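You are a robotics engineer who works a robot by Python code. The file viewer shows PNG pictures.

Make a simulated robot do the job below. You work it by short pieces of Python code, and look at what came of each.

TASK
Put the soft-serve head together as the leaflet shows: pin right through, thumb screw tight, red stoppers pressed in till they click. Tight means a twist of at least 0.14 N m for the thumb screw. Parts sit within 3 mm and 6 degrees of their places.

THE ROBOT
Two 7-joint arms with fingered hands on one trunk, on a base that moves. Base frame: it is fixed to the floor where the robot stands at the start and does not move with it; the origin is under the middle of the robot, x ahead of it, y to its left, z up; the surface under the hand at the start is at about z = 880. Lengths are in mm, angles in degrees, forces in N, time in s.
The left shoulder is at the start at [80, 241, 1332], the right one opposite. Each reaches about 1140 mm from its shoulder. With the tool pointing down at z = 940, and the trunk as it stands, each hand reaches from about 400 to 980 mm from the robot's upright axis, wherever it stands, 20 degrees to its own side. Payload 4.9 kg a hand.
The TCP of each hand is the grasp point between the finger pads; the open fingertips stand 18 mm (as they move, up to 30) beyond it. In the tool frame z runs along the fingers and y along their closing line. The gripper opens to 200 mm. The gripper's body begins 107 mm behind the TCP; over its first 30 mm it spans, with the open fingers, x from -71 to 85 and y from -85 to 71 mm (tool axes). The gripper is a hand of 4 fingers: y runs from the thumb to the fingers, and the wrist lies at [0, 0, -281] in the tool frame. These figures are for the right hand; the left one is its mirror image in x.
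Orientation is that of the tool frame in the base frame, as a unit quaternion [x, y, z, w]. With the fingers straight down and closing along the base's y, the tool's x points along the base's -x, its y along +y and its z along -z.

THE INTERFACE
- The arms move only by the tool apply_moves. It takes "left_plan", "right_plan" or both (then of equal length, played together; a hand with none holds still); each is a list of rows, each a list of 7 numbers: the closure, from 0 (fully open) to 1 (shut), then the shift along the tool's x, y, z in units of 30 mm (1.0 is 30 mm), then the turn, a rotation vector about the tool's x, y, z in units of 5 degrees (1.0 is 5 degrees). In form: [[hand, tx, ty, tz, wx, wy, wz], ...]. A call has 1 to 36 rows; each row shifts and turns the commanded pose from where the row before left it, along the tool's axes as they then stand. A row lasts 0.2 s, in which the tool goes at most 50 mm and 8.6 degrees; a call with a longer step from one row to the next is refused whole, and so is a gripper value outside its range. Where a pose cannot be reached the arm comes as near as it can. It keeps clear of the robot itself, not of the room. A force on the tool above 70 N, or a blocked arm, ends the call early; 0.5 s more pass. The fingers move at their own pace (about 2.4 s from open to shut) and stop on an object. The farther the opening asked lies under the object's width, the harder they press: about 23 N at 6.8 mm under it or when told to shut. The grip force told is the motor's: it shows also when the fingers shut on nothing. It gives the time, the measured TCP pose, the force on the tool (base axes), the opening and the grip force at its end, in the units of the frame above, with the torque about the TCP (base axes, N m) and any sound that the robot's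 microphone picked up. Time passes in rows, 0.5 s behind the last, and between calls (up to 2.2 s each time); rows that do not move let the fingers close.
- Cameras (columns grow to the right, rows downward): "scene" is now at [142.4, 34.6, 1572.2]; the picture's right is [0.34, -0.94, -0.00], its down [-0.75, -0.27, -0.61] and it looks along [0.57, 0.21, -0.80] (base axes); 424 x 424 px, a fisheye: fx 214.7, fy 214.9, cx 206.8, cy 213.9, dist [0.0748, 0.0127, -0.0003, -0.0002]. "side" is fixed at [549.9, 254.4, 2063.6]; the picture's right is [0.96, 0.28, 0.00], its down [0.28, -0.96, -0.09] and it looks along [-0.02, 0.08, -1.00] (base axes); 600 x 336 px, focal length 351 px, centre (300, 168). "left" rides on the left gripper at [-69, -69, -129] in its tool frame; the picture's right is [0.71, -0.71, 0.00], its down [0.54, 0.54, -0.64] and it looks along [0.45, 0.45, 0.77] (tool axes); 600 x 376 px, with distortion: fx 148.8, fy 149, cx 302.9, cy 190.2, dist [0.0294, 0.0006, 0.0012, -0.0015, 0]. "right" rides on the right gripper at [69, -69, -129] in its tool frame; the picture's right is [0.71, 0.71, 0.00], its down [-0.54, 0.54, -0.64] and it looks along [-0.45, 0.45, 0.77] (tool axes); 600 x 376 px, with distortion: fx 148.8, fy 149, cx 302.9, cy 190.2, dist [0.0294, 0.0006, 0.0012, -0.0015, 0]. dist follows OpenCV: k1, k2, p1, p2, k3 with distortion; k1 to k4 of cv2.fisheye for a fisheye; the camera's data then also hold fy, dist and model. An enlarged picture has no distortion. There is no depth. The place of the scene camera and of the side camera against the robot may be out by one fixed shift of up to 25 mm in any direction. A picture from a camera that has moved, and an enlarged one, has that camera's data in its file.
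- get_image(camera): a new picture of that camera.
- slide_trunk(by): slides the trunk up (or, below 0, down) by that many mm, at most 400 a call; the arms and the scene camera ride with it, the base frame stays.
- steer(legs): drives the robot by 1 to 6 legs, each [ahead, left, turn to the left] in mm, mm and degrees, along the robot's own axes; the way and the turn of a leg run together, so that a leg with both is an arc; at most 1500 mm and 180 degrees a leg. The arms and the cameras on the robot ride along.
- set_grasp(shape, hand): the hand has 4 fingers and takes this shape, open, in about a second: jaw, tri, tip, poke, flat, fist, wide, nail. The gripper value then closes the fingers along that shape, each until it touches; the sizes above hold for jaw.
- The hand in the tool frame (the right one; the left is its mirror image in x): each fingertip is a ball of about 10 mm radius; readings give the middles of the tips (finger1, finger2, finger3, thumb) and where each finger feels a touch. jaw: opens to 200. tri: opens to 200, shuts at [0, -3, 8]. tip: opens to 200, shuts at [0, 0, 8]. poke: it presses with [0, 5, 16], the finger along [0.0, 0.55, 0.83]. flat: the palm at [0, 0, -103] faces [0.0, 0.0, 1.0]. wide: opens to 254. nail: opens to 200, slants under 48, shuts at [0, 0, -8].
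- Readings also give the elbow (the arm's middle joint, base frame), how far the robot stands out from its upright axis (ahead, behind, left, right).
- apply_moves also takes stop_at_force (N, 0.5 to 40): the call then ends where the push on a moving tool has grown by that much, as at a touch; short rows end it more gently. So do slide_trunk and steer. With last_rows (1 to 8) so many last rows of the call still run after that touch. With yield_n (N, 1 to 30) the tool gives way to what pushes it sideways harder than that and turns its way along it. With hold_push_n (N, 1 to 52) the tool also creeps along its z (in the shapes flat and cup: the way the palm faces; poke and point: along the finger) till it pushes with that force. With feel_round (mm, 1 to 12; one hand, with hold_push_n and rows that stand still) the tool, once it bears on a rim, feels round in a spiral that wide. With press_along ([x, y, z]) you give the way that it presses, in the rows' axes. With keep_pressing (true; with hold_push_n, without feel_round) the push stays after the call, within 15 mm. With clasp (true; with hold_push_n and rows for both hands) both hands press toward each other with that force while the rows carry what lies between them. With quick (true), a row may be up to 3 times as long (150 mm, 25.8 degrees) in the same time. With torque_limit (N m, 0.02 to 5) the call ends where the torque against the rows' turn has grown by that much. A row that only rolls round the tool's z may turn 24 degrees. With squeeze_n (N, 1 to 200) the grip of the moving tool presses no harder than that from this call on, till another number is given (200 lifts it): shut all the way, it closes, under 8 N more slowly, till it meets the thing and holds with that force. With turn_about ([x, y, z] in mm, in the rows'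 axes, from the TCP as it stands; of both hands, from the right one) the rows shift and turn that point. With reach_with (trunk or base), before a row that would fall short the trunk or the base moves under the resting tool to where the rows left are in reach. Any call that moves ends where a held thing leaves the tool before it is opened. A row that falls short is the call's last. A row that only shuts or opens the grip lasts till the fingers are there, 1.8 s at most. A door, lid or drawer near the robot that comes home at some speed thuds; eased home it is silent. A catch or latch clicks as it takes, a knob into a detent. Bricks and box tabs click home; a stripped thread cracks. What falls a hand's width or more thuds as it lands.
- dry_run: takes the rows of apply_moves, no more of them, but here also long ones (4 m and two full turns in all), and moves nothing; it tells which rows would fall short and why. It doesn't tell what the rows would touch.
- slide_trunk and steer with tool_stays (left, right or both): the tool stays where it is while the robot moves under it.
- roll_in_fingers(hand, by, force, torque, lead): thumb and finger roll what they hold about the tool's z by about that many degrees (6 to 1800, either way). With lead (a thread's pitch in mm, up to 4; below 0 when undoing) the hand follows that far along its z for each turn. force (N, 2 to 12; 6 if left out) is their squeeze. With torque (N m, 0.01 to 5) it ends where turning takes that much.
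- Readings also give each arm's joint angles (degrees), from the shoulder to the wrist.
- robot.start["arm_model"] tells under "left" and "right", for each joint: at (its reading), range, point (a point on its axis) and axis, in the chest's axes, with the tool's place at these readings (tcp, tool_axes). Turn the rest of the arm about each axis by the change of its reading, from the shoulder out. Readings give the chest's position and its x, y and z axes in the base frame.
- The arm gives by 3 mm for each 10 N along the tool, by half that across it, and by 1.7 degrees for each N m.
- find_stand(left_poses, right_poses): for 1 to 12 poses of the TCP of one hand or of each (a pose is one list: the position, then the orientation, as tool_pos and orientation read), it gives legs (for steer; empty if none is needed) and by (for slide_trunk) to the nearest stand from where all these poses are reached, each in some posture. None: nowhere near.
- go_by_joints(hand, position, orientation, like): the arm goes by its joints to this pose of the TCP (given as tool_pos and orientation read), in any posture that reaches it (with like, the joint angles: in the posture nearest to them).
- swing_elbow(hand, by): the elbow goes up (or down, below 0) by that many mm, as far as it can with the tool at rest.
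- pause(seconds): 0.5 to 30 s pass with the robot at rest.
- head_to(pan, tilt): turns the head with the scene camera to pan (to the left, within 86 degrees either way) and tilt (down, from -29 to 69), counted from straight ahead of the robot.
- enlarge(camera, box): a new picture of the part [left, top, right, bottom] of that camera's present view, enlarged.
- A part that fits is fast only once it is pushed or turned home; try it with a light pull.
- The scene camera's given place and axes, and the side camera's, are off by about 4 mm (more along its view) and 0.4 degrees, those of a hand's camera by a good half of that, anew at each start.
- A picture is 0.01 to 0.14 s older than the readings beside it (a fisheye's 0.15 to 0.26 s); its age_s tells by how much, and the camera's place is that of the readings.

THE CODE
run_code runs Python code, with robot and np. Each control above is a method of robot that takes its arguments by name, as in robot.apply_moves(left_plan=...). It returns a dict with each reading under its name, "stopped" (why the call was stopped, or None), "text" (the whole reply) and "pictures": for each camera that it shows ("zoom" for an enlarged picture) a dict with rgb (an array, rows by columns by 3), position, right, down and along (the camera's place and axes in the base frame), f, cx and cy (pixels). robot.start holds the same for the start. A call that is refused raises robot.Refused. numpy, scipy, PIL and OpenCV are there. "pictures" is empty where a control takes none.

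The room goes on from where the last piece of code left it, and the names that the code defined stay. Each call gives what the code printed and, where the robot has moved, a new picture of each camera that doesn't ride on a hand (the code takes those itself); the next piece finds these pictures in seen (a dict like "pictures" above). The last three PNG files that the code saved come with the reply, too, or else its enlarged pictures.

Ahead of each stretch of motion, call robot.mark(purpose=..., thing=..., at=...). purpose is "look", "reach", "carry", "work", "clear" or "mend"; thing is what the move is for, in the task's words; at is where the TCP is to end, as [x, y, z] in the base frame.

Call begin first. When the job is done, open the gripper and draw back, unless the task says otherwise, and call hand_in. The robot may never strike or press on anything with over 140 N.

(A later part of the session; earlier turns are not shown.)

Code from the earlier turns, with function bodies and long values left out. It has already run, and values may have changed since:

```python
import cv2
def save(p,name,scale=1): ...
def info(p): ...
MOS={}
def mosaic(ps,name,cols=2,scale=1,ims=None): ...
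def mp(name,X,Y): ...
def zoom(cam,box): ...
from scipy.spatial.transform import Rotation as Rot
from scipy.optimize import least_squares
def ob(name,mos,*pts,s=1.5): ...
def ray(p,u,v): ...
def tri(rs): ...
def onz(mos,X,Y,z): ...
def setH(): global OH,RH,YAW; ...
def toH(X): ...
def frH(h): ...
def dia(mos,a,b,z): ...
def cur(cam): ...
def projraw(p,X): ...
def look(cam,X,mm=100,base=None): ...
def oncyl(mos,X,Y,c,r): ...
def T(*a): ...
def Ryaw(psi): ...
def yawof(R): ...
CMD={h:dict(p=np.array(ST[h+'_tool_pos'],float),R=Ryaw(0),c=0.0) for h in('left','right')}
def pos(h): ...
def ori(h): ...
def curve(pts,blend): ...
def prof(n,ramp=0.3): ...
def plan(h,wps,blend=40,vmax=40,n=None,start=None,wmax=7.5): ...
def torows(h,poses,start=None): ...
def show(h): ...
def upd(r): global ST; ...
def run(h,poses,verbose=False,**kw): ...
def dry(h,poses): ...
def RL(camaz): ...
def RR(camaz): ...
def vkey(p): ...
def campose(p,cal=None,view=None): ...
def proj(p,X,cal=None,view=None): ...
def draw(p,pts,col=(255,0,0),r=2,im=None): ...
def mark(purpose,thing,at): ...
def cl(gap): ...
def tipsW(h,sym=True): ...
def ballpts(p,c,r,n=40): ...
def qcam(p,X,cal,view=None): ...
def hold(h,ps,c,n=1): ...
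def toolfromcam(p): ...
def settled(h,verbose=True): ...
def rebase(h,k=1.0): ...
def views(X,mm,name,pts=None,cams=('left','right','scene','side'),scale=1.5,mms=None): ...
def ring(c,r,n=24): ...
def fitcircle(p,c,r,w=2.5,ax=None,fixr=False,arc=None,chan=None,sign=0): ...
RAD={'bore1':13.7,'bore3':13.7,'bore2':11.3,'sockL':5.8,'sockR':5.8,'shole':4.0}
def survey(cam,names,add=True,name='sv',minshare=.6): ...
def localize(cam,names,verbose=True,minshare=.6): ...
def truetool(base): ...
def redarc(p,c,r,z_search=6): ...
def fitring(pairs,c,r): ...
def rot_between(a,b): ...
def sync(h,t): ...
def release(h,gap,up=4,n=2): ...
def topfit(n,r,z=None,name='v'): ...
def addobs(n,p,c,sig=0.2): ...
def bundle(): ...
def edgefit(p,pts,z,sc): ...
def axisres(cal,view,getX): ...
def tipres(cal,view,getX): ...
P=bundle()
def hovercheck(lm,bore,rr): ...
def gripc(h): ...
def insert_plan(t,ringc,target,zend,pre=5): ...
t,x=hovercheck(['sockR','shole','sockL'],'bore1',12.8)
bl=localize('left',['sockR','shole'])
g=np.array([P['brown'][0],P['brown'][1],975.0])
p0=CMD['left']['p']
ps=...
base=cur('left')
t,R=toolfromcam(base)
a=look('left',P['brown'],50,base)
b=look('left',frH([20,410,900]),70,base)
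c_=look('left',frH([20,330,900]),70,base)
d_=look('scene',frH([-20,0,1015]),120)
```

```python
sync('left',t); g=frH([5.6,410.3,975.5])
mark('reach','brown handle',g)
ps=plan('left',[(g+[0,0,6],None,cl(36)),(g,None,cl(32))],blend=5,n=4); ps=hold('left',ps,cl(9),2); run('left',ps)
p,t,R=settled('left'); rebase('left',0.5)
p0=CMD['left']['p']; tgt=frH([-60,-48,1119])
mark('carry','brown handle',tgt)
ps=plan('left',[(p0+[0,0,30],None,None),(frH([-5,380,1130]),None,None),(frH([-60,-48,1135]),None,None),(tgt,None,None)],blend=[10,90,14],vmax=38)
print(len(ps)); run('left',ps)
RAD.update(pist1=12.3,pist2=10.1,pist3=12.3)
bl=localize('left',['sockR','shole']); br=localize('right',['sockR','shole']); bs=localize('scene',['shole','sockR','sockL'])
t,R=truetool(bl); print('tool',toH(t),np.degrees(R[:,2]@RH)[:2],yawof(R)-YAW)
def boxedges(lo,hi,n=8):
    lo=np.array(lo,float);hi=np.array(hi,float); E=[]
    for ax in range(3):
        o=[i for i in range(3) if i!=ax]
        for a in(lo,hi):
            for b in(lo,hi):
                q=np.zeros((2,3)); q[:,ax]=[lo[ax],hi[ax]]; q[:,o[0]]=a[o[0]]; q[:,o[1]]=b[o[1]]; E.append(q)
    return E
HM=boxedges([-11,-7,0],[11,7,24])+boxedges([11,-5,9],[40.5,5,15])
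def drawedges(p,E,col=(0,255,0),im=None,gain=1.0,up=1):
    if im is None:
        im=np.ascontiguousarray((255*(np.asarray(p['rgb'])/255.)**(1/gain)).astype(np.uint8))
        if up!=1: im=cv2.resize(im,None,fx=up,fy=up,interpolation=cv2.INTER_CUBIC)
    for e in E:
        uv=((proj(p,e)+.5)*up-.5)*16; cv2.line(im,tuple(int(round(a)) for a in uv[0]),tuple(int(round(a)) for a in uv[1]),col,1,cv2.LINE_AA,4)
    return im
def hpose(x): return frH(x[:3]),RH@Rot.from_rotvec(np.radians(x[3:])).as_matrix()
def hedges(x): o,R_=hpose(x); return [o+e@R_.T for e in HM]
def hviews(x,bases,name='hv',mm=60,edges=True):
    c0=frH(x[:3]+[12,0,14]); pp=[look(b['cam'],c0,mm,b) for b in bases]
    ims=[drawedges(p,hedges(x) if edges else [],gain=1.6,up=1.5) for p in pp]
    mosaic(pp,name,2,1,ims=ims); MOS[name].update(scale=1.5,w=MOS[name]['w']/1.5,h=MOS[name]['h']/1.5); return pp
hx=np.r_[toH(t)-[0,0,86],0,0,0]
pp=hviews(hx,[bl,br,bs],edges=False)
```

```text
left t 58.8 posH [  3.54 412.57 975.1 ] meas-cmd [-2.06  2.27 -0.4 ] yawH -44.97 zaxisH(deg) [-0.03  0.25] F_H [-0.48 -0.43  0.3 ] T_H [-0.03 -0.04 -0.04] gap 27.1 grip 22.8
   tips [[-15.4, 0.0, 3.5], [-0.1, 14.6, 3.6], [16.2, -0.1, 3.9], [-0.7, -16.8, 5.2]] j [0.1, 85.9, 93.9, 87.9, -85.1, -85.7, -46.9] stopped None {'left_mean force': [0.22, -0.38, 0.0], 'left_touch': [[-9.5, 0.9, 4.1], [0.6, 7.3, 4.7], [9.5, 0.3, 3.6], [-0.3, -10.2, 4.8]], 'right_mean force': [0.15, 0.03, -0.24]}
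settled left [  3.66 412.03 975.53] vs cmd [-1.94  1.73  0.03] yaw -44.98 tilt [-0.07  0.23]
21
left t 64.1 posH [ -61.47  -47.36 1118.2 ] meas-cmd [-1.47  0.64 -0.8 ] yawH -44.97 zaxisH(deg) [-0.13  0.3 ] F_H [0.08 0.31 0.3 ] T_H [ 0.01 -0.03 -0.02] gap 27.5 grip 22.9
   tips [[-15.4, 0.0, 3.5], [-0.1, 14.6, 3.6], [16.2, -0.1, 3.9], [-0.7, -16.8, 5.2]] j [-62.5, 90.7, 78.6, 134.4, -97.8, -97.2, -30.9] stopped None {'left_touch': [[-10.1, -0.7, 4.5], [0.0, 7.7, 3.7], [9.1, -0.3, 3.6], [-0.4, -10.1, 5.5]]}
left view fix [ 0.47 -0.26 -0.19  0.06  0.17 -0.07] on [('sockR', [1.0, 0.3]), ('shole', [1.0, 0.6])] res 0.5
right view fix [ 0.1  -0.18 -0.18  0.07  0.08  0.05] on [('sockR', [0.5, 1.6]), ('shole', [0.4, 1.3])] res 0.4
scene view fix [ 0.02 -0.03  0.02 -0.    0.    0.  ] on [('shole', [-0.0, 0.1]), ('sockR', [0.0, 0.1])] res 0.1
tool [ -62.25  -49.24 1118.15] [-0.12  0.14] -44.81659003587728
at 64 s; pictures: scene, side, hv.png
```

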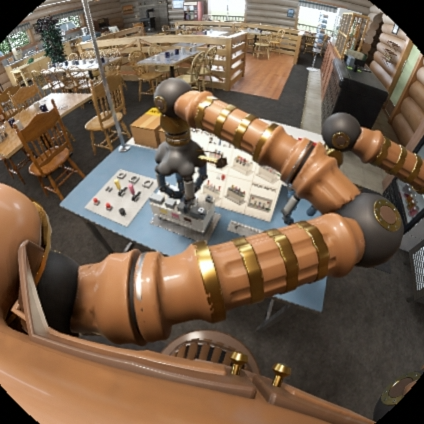

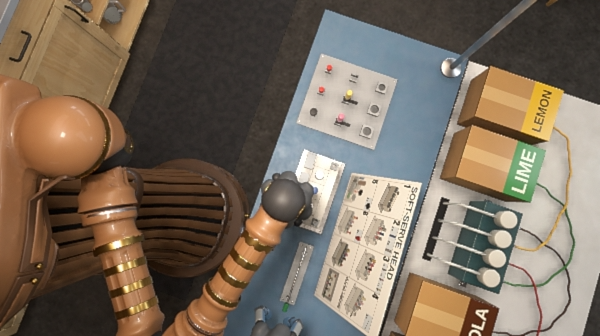

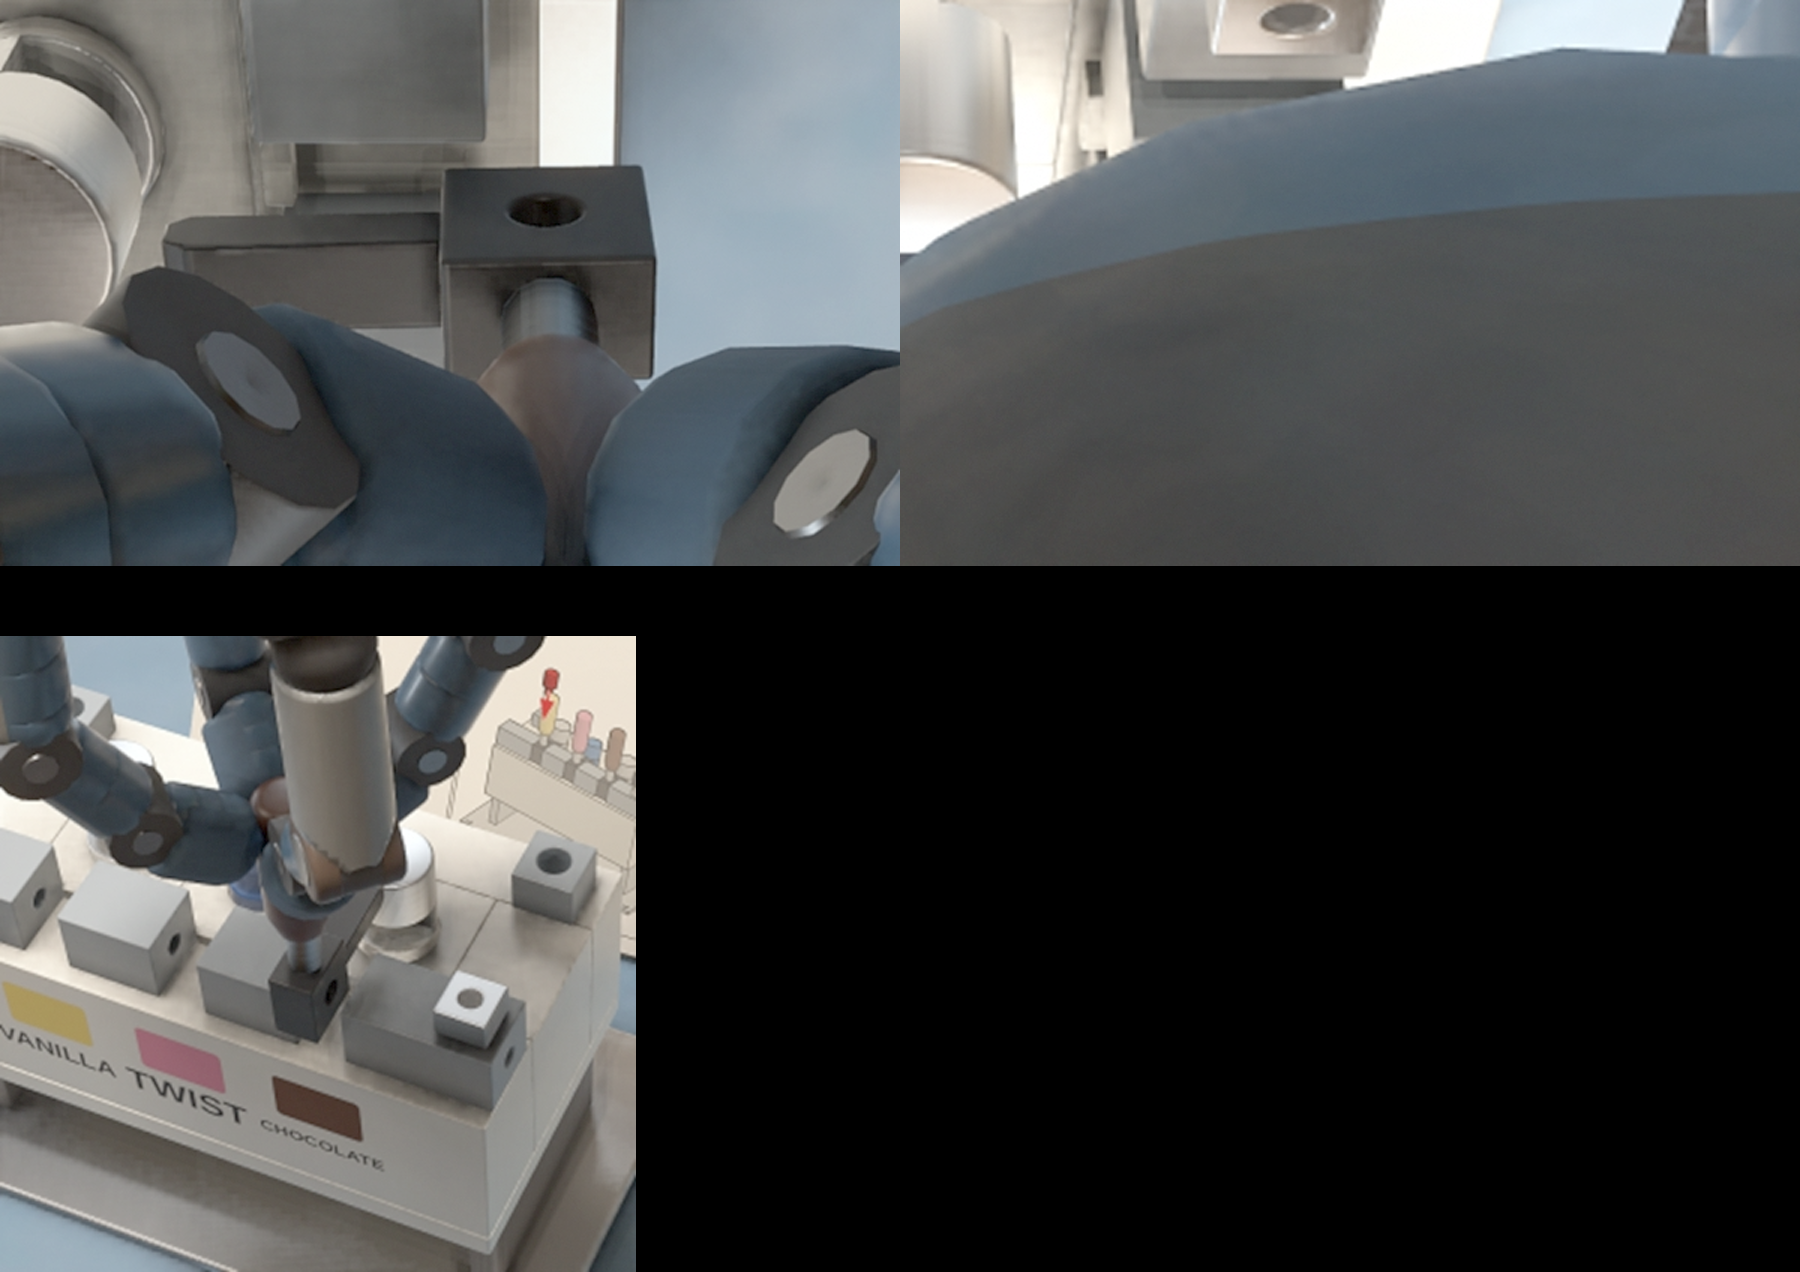

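```python
def fithandle(x0,obs,gcw,mos='hv',zprior=None):
    O=[(mp(mos,X,Y),np.array(m,float)) for X,Y,m in obs]
    def res(x):
        o,R_=hpose(x); r=[]
        for (p,u,v),m in O:
            r+=list((proj(p,o+R_@m)-[u,v])/(2.0 if p['cam']=='left' else 1.0))
        if gcw is not None:
            q=(gcw-o)@R_; r+=list(q[:2]/0.5)
            if zprior: r.append((q[2]-zprior[0])/zprior[1])
        return np.array(r)
    s=least_squares(res,x0,loss='soft_l1'); o,R_=hpose(s.x)
    print('handle',s.x,'rms %.2f'%np.sqrt(np.mean(s.fun**2)),'grip at',None if gcw is None else (gcw-o)@R_); return s.x
gcw=t+R@gripc('left')
hx=fithandle(hx,[(445,168,[11,-7,0]),(641,166,[-11,-7,0]),(440,264,[11,-7,24]),(657,260,[-11,-7,24]),(653,378,[-11,7,24]),(545,210,[0,-7,12]),(438,212,[11,-5,9]),(438,243,[11,-5,15]),(440,327,[11,5,15]),(184,250,[38.5,-5,15]),(180,217,[38.5,-5,9]),
 (270,977,[-11,7,24]),(313,990,[-11,-7,24]),(317,1041,[-11,-7,0]),(276,1028,[-11,7,0]),(332,992,[0,-7,12])],gcw)
ZD=P['bore2'][2]
LUG=[frH(e) for a,b in((56,104.5),(8,40),(-40,-8),(-104.7,-56)) for e in boxedges([-53.7,a,ZD],[-28.2,b,ZD+23.4])]
pp=[look(b['cam'],frH(hx[:3]+[12,0,5]),70,b) for b in(bl,bs)]
mosaic(pp,'v',2,1,ims=[drawedges(p,LUG,col=(255,0,0),im=drawedges(p,hedges(hx),gain=1.6,up=1.5),up=1.5) for p in pp])
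```

```text
handle [ -59.96  -50.76 1034.05   -0.77   -1.98    0.82] rms 1.74 grip at [-0.58 -0.01 80.12]
at 64 s; pictures: v.png
```

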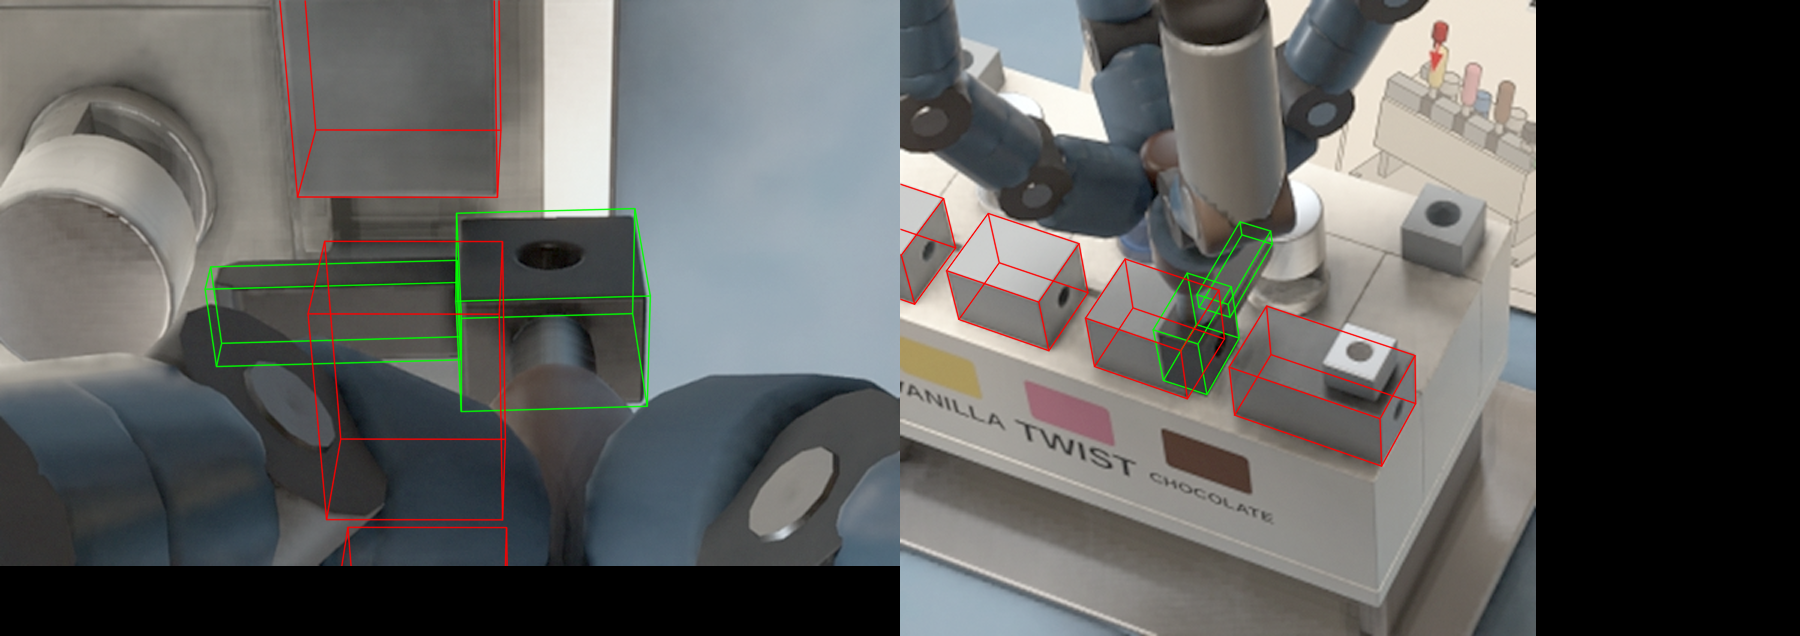

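```python
def toolfor(hx,t,goal,Rgoal=None):
    """commanded tool pose that puts the held handle's base at goal (head frame), upright"""
    o,R_=hpose(hx); dR=(RH if Rgoal is None else Rgoal)@R_.T
    return frH(goal)+dR@(t-o), dR@CMD['left']['R']
sync('left',t)
a,Rn=toolfor(hx,t,[-67,-48,ZD+1.8])
mark('carry','brown handle',a)
ps=plan('left',[(a+[0,0,20],Rn,None),(a,Rn,None)],blend=8,n=7); run('left',ps)
bl=localize('left',['sockR','shole']); bs=localize('scene',['shole','sockR','sockL'])
t,R=truetool(bl); print('tool',toH(t),'aim',toH(a))
hx=np.array([-67,-48,ZD+1.8,0,0,0.]); hx[:3]+=(t-a)@RH
pp=hviews(hx,[bl,bs],edges=False)
```

```text
left t 65.9 posH [ -65.28  -45.58 1087.4 ] meas-cmd [ 1.08  2.01 -0.72] yawH -45.75 zaxisH(deg) [-1.95  1.  ] F_H [-0.65  0.86  2.6 ] T_H [ 0.02 -0.02 -0.03] gap 27.6 grip 23.6
   tips [[-15.4, 0.0, 3.5], [-0.1, 14.6, 3.6], [16.2, -0.1, 3.9], [-0.7, -16.8, 5.2]] j [-62.6, 88.1, 82.0, 134.2, -95.3, -96.4, -31.1] stopped None {'left_touch': [[-10.2, -0.1, 3.9], [-0.4, 8.5, 3.9], [9.8, -0.2, 4.6], [-0.4, -10.3, 5.0]]}
left view fix [ 0.15 -0.12 -0.5   0.1  -0.1   0.06] on [('sockR', [-0.2, 0.9]), ('shole', [-0.0, 0.7])] res 0.5
scene view fix [ 0.09 -0.08  0.09  0.   -0.   -0.04] on [('shole', [-0.2, 0.0]), ('sockR', [-0.0, -0.1])] res 0.4
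tool [ -65.77  -46.97 1088.48] aim [ -66.37  -47.59 1088.12]
at 66 s; pictures: scene, side, hv.png
```

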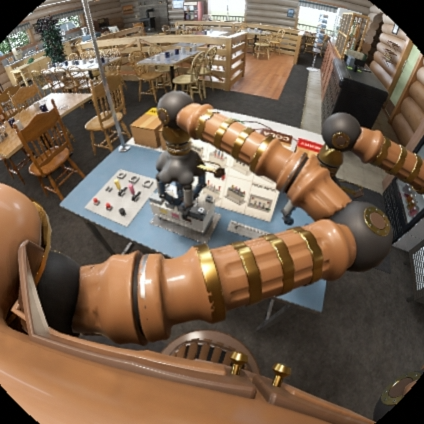

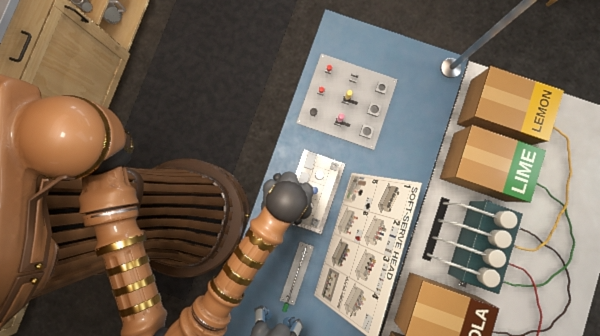

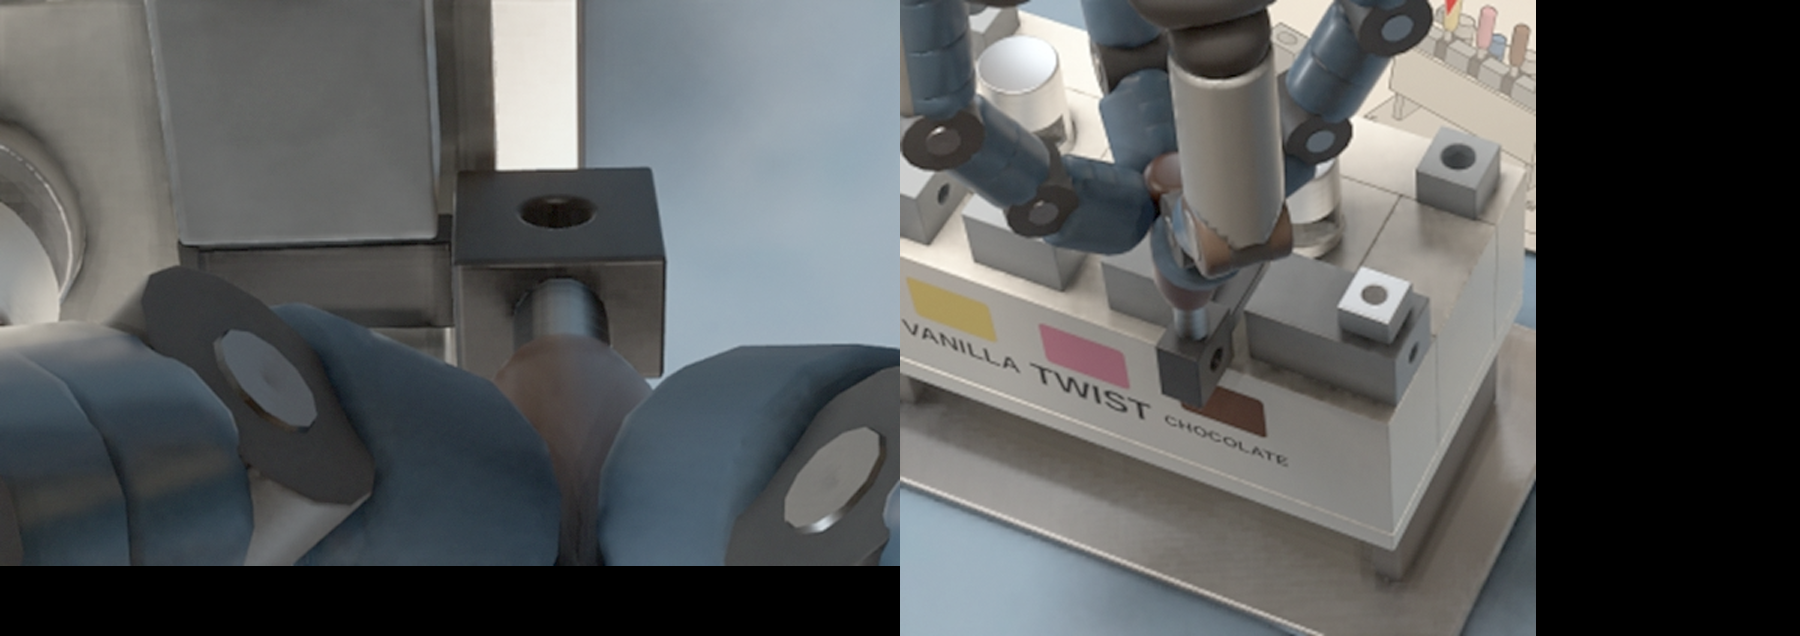

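```python
HB=[10.8,6.6]
def hobs(left,scene=None):
    bx,by=HB
    Lm=[[bx,-by,0],[-bx,-by,0],[bx,-by,24],[-bx,-by,24],[-bx,by,24],[0,-by,12],[bx,-5,15],[bx,5,15]]
    Sm=[[-bx,by,24],[-bx,-by,24],[-bx,-by,0],[-bx,by,0],[0,-by,12]]
    return [(*a,m) for a,m in zip(left,Lm) if a]+[(*a,m) for a,m in zip(scene or [],Sm) if a]
gcw=t+R@gripc('left')
hx=fithandle(hx,hobs([(457,171),(651,168),(453,265),(667,260),(663,378),(556,212),(451,243),(452,327)],[(1157,342),(1198,355),(1203,409),(1162,396),(1215,357)]),gcw)
sync('left',t)
o,R_=hpose(hx); a=t+frH([-39.5,-48,ZD+1.6])-o
print(toH(a)-toH(t))
mark('carry','brown handle',a)
ps=plan('left',[(a,None,None)],n=8); run('left',ps,stop_at_force=5)
bl=localize('left',['sockR','shole']); bs=localize('scene',['shole','sockR','sockL']); br=localize('right',['sockR','shole'])
t,R=truetool(bl); print('tool',toH(t),'aim',toH(a))
hx=np.array([-41,-48,ZD+1.6,0,0,0.])
pp=hviews(hx,[bl,br,bs],edges=False)
```

```text
handle [ -65.7   -45.92 1002.79    1.11   -0.37   -1.22] rms 1.32 grip at [-0.73  0.1  81.69]
[26.2  -2.08  0.99]
left t 67.3 posH [ -58.55  -45.88 1089.6 ] meas-cmd [0. 0. 0.] yawH -45.51 zaxisH(deg) [-2.57  0.99] F_H [-3.74  0.58  1.6 ] T_H [-0.01  0.09  0.07] gap 27.5 grip 22.5
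   tips [[-15.4, 0.0, 3.5], [-0.1, 14.6, 3.6], [16.2, -0.1, 3.9], [-0.7, -16.8, 5.2]] j [-62.0, 88.0, 81.9, 132.8, -95.8, -96.8, -30.0] stopped stopped in row 5 (left hand): the force on the tool changed by as much as was asked; the commanded pose now lies on the row's line, as far along as the tool got {'left_touch': [[-9.9, -0.2, 4.3], [-0.6, 8.2, 4.3], [8.6, 0.0, 4.0], [-0.1, -9.8, 5.7]]}
left view fix [-0.41 -0.24 -0.57  0.13 -0.21 -0.01] on [('sockR', [-1.3, 1.1]), ('shole', [-1.0, 1.0])] res 0.3
scene view fix [-0.    0.01  0.   -0.01 -0.01 -0.01] on [('shole', [0.1, -0.1]), ('sockR', [0.2, -0.1])] res 0.1
right view fix [-0.02 -0.13 -0.13  0.06  0.02  0.09] on [('sockR', [-0.2, 1.3]), ('shole', [-0.2, 0.9])] res 0.3
tool [ -59.73  -47.13 1089.17] aim [ -39.57  -49.05 1089.47]
at 67 s; pictures: scene, side, hv.png
```

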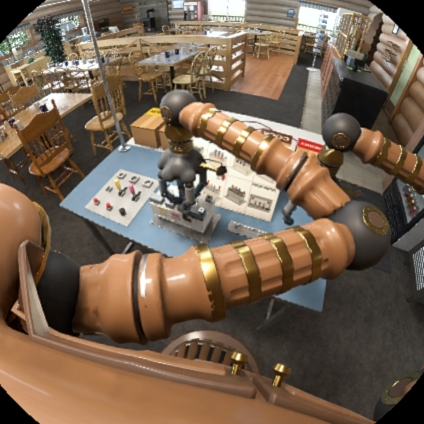

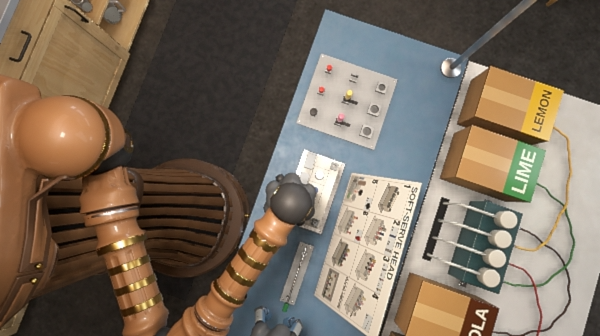

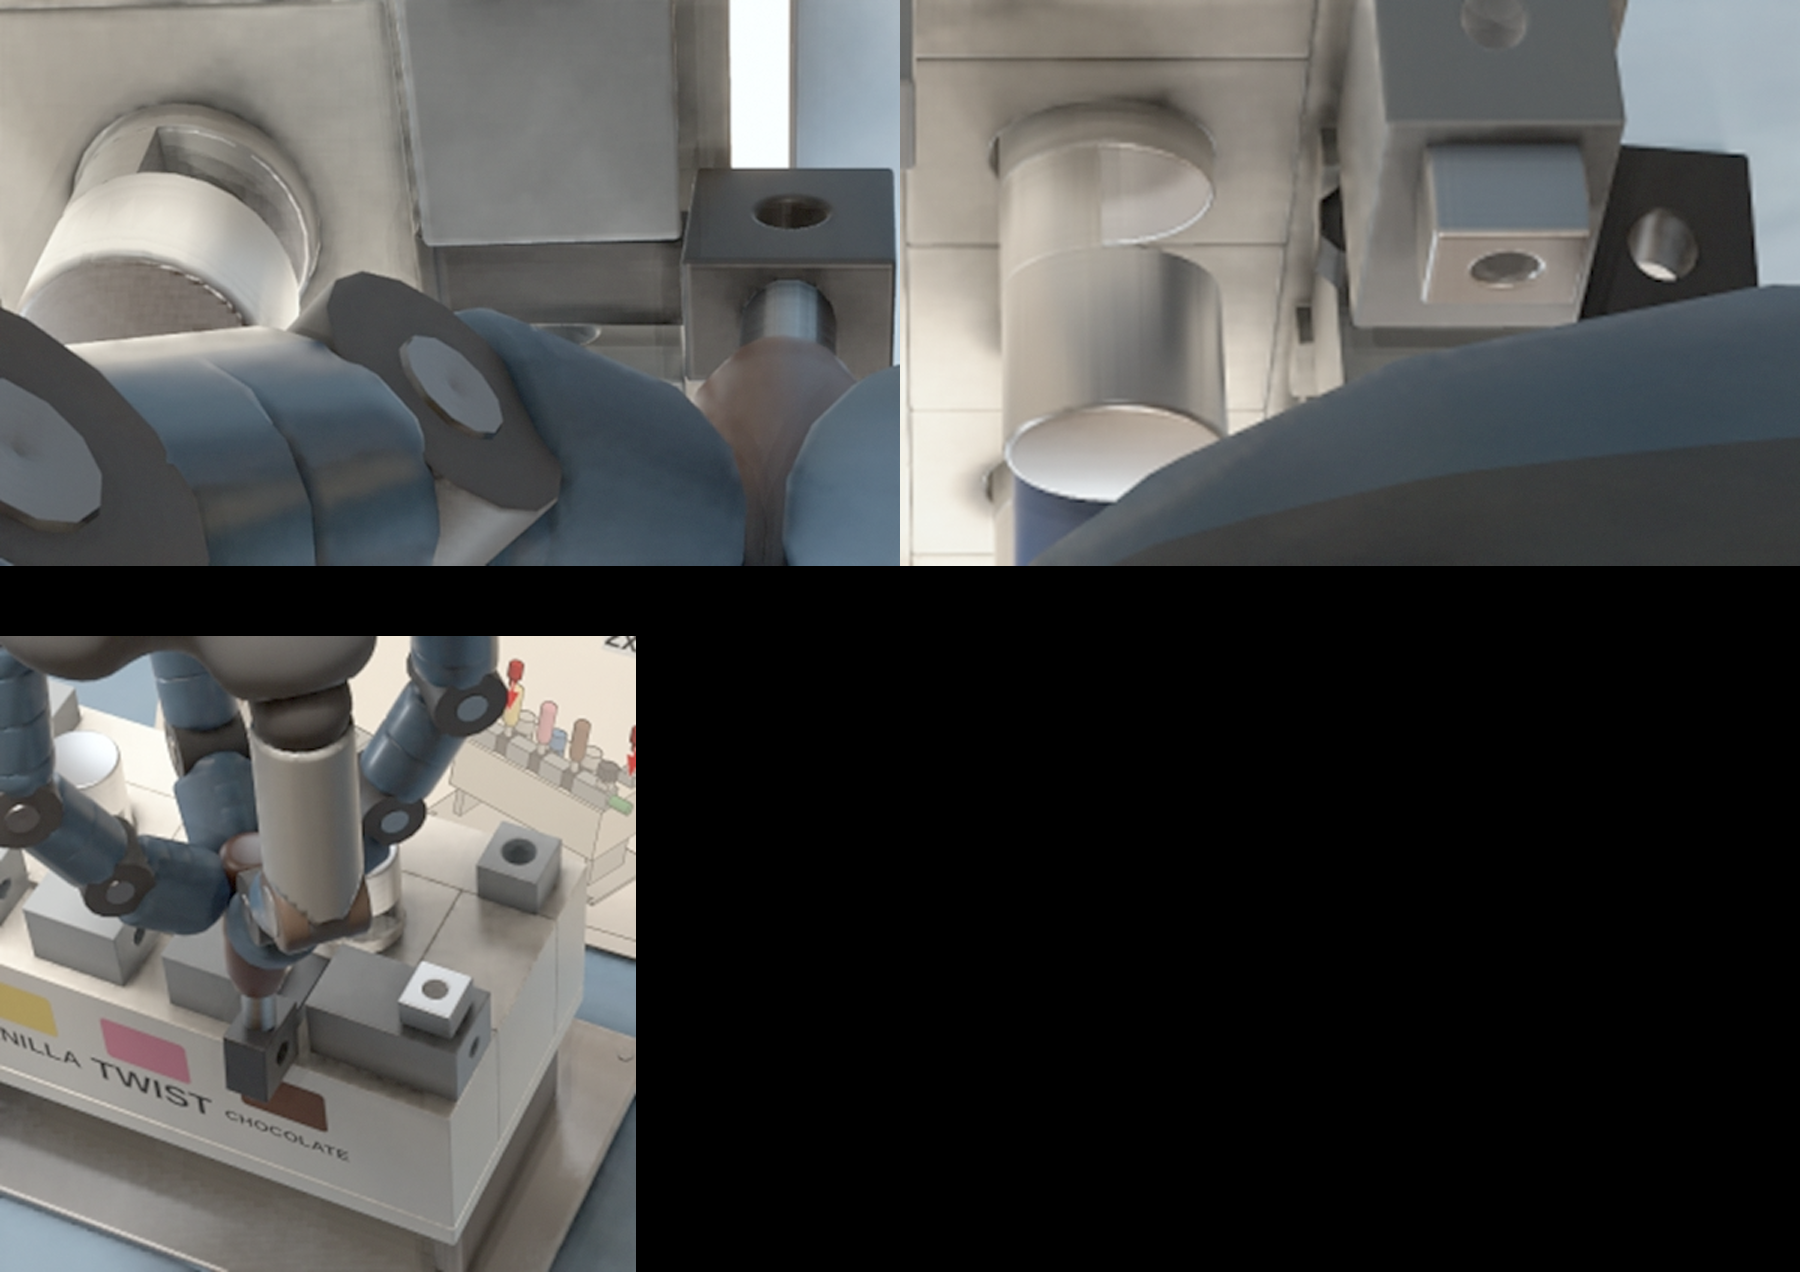

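```python
gcw=t+R@gripc('left')
hx[0]=-64
ob_=hobs([(698,170),(892,169),(682,264),(896,262),None,(792,211),None,None],[(223,1038),(265,1051),(268,1101),(227,1088),(282,1052)])+[(1663,243,[0,-HB[1],12]),(1746,155,[-HB[0],-HB[1],0])]
hx=fithandle(hx,ob_,gcw)
zt=ZD+23.4
print('lug edge',toH(onz('hv',430,245,zt)),toH(onz('hv',678,239,zt)))
pp=[look(b['cam'],frH(hx[:3]+[12,0,15]),40,b) for b in(bl,bs)]
mosaic(pp,'v',2,1,ims=[drawedges(p,LUG,col=(255,0,0),im=drawedges(p,hedges(hx),gain=1.8,up=1.5),up=1.5) for p in pp])
```

```text
handle [ -66.66  -46.98 1004.08    0.74    4.3     0.82] rms 0.85 grip at [-0.4   0.43 81.28]
lug edge [ -28.47  -55.83 1025.58] [ -53.39  -55.73 1025.58]
at 67 s; pictures: v.png
```

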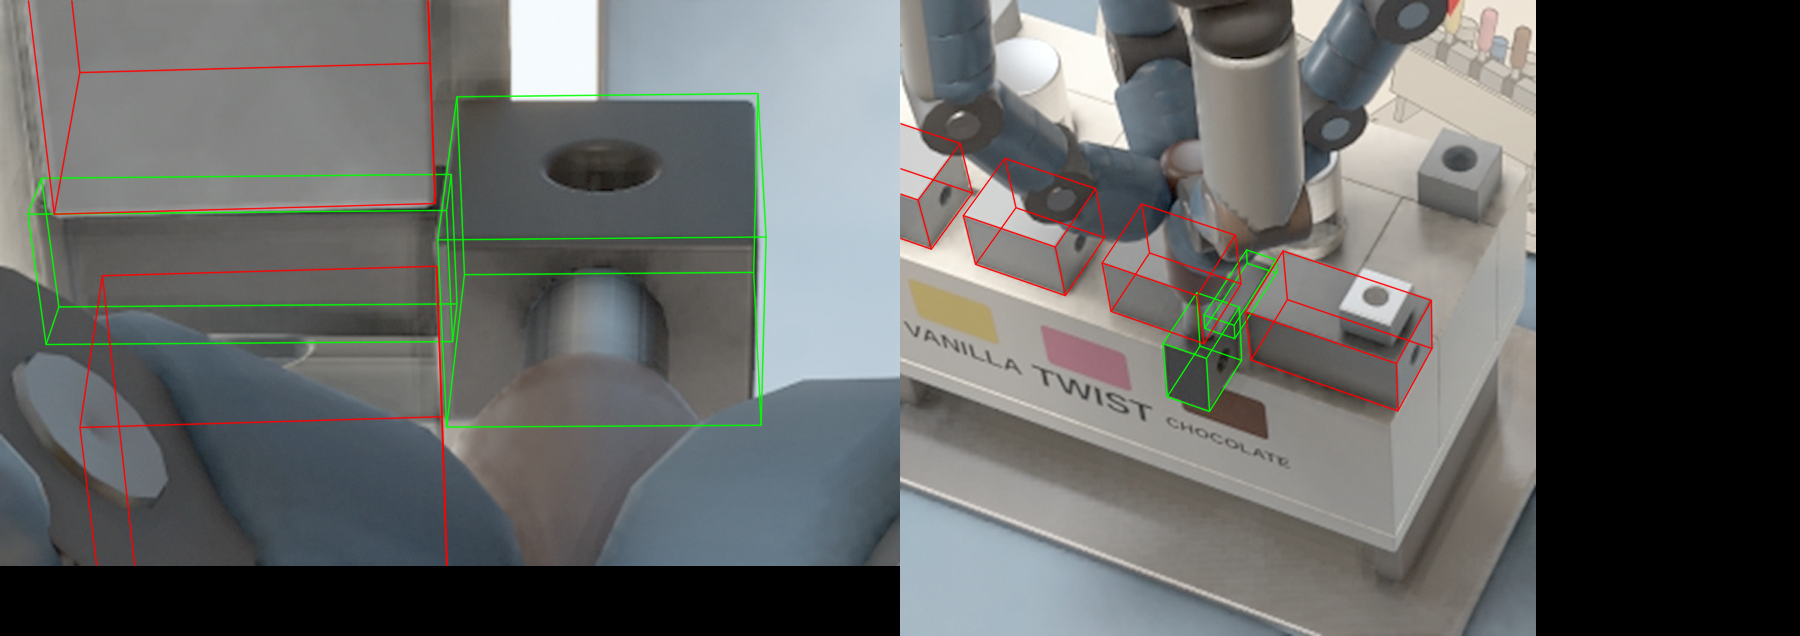

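```python
sync('left',t); h0=toH(t)
mark('mend','brown handle',frH([-38.5,h0[1]-1.4,h0[2]]))
ps=plan('left',[(frH(h0+[-4,-1.5,0]),None,None)],n=2); ps+=plan('left',[(frH([-38.5,h0[1]-1.5,h0[2]]),None,None)],n=7,start=ps[-1])
run('left',ps,stop_at_force=7)
bl=localize('left',['sockR','shole']); bs=localize('scene',['shole','sockR','sockL']); br=localize('right',['sockR','shole'])
t,R=truetool(bl); print('tool',toH(t))
hx=np.array([-45,-48,ZD+1.6,0,0,0.])
pp=hviews(hx,[bl,br,bs],edges=False)
```

```text
left t 69.5 posH [ -37.81  -47.64 1089.3 ] meas-cmd [0.69 0.99 0.13] yawH -46.12 zaxisH(deg) [-2.16  1.09] F_H [-1.35  0.72  2.4 ] T_H [ 0.02  0.03 -0.02] gap 27.5 grip 23.6
   tips [[-15.4, 0.0, 3.5], [-0.1, 14.6, 3.6], [15.3, 0.2, 3.8], [-0.7, -16.8, 5.2]] j [-61.3, 87.8, 82.0, 129.8, -94.9, -97.0, -28.3] stopped None {'left_touch': [[-10.5, 0.1, 3.5], [0.4, 7.6, 3.5], [9.2, 0.6, 4.6], [0.4, -10.0, 5.5]]}
left view fix [-0.26 -0.88  0.23  0.17  0.04 -0.04] on [('sockR', [0.3, 1.3]), ('shole', [-0.2, 1.4])] res 0.6
scene view fix [-0.05 -0.05  0.01 -0.    0.    0.06] on [('shole', [-0.1, -0.1]), ('sockR', [-0.0, 0.1])] res 0.2
right view fix [-0.02 -0.07 -0.06  0.05  0.06  0.15] on [('sockR', [-0.1, 1.2]), ('shole', [-0.2, 0.5])] res 0.5
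tool [ -38.38  -49.   1089.  ]
at 69 s; pictures: scene, side, hv.png
```

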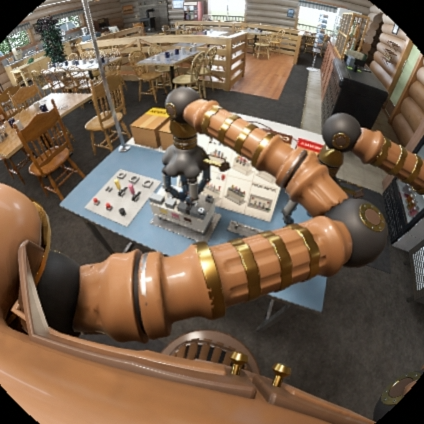

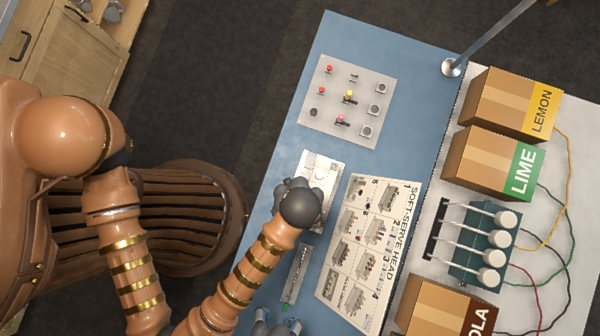

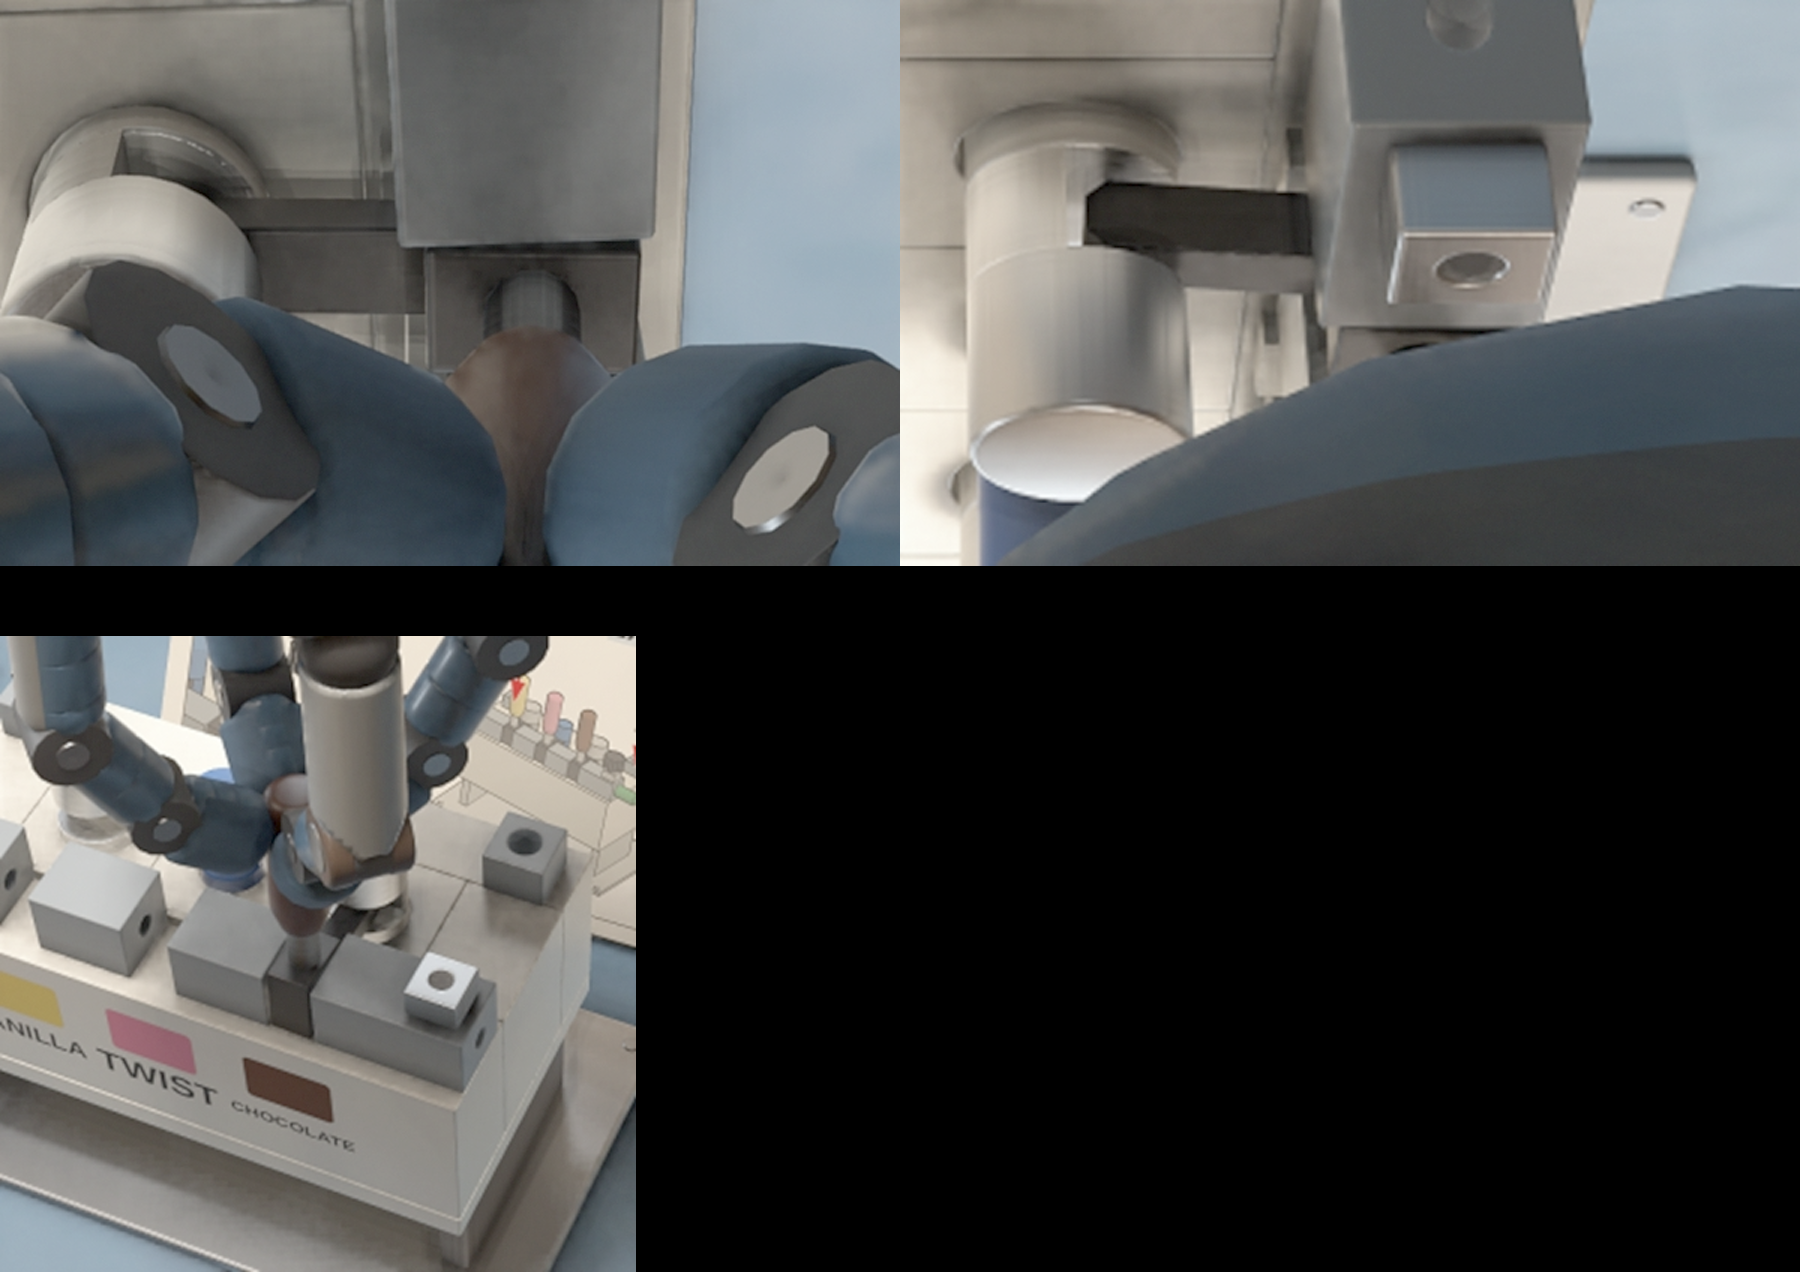

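```python
gcw=t+R@gripc('left'); bx,by=HB
ob_=[(427,251,[bx,-by,24]),(640,250,[-bx,-by,24]),(428,370,[bx,by,24]),(265,974,[-bx,by,24]),(306,987,[-bx,-by,24]),(271,1023,[-bx,by,0]),(1308,194,[15.5,-5,9]),(1308,254,[15.5,-5,15]),(1106,181,[38.5,-5,9]),(1106,246,[38.5,-5,15])]
ob_=[o for o in ob_ if o[2][0]!=15.5]
hx=fithandle(hx,ob_,gcw,zprior=(81.2,0.7)); o,R_=hpose(hx); print('hole',toH(o+R_@[0,0,12]),'pin axis z',P['ph4'][2],'deck',ZD)
pp=[look(b['cam'],frH(hx[:3]+[15,0,15]),45,b) for b in(bl,br,bs)]
mosaic(pp,'v',2,1,ims=[drawedges(p,hedges(hx),gain=1.8,up=1.5) for p in pp])
```

```text
handle [ -42.6   -47.93 1002.82    1.21    2.44   -2.97] rms 2.04 grip at [-0.14  0.01 82.26]
hole [ -42.1  -48.2 1014.8] pin axis z 1014.3186199661644 deck 1002.1814106913547
at 69 s; pictures: v.png
```

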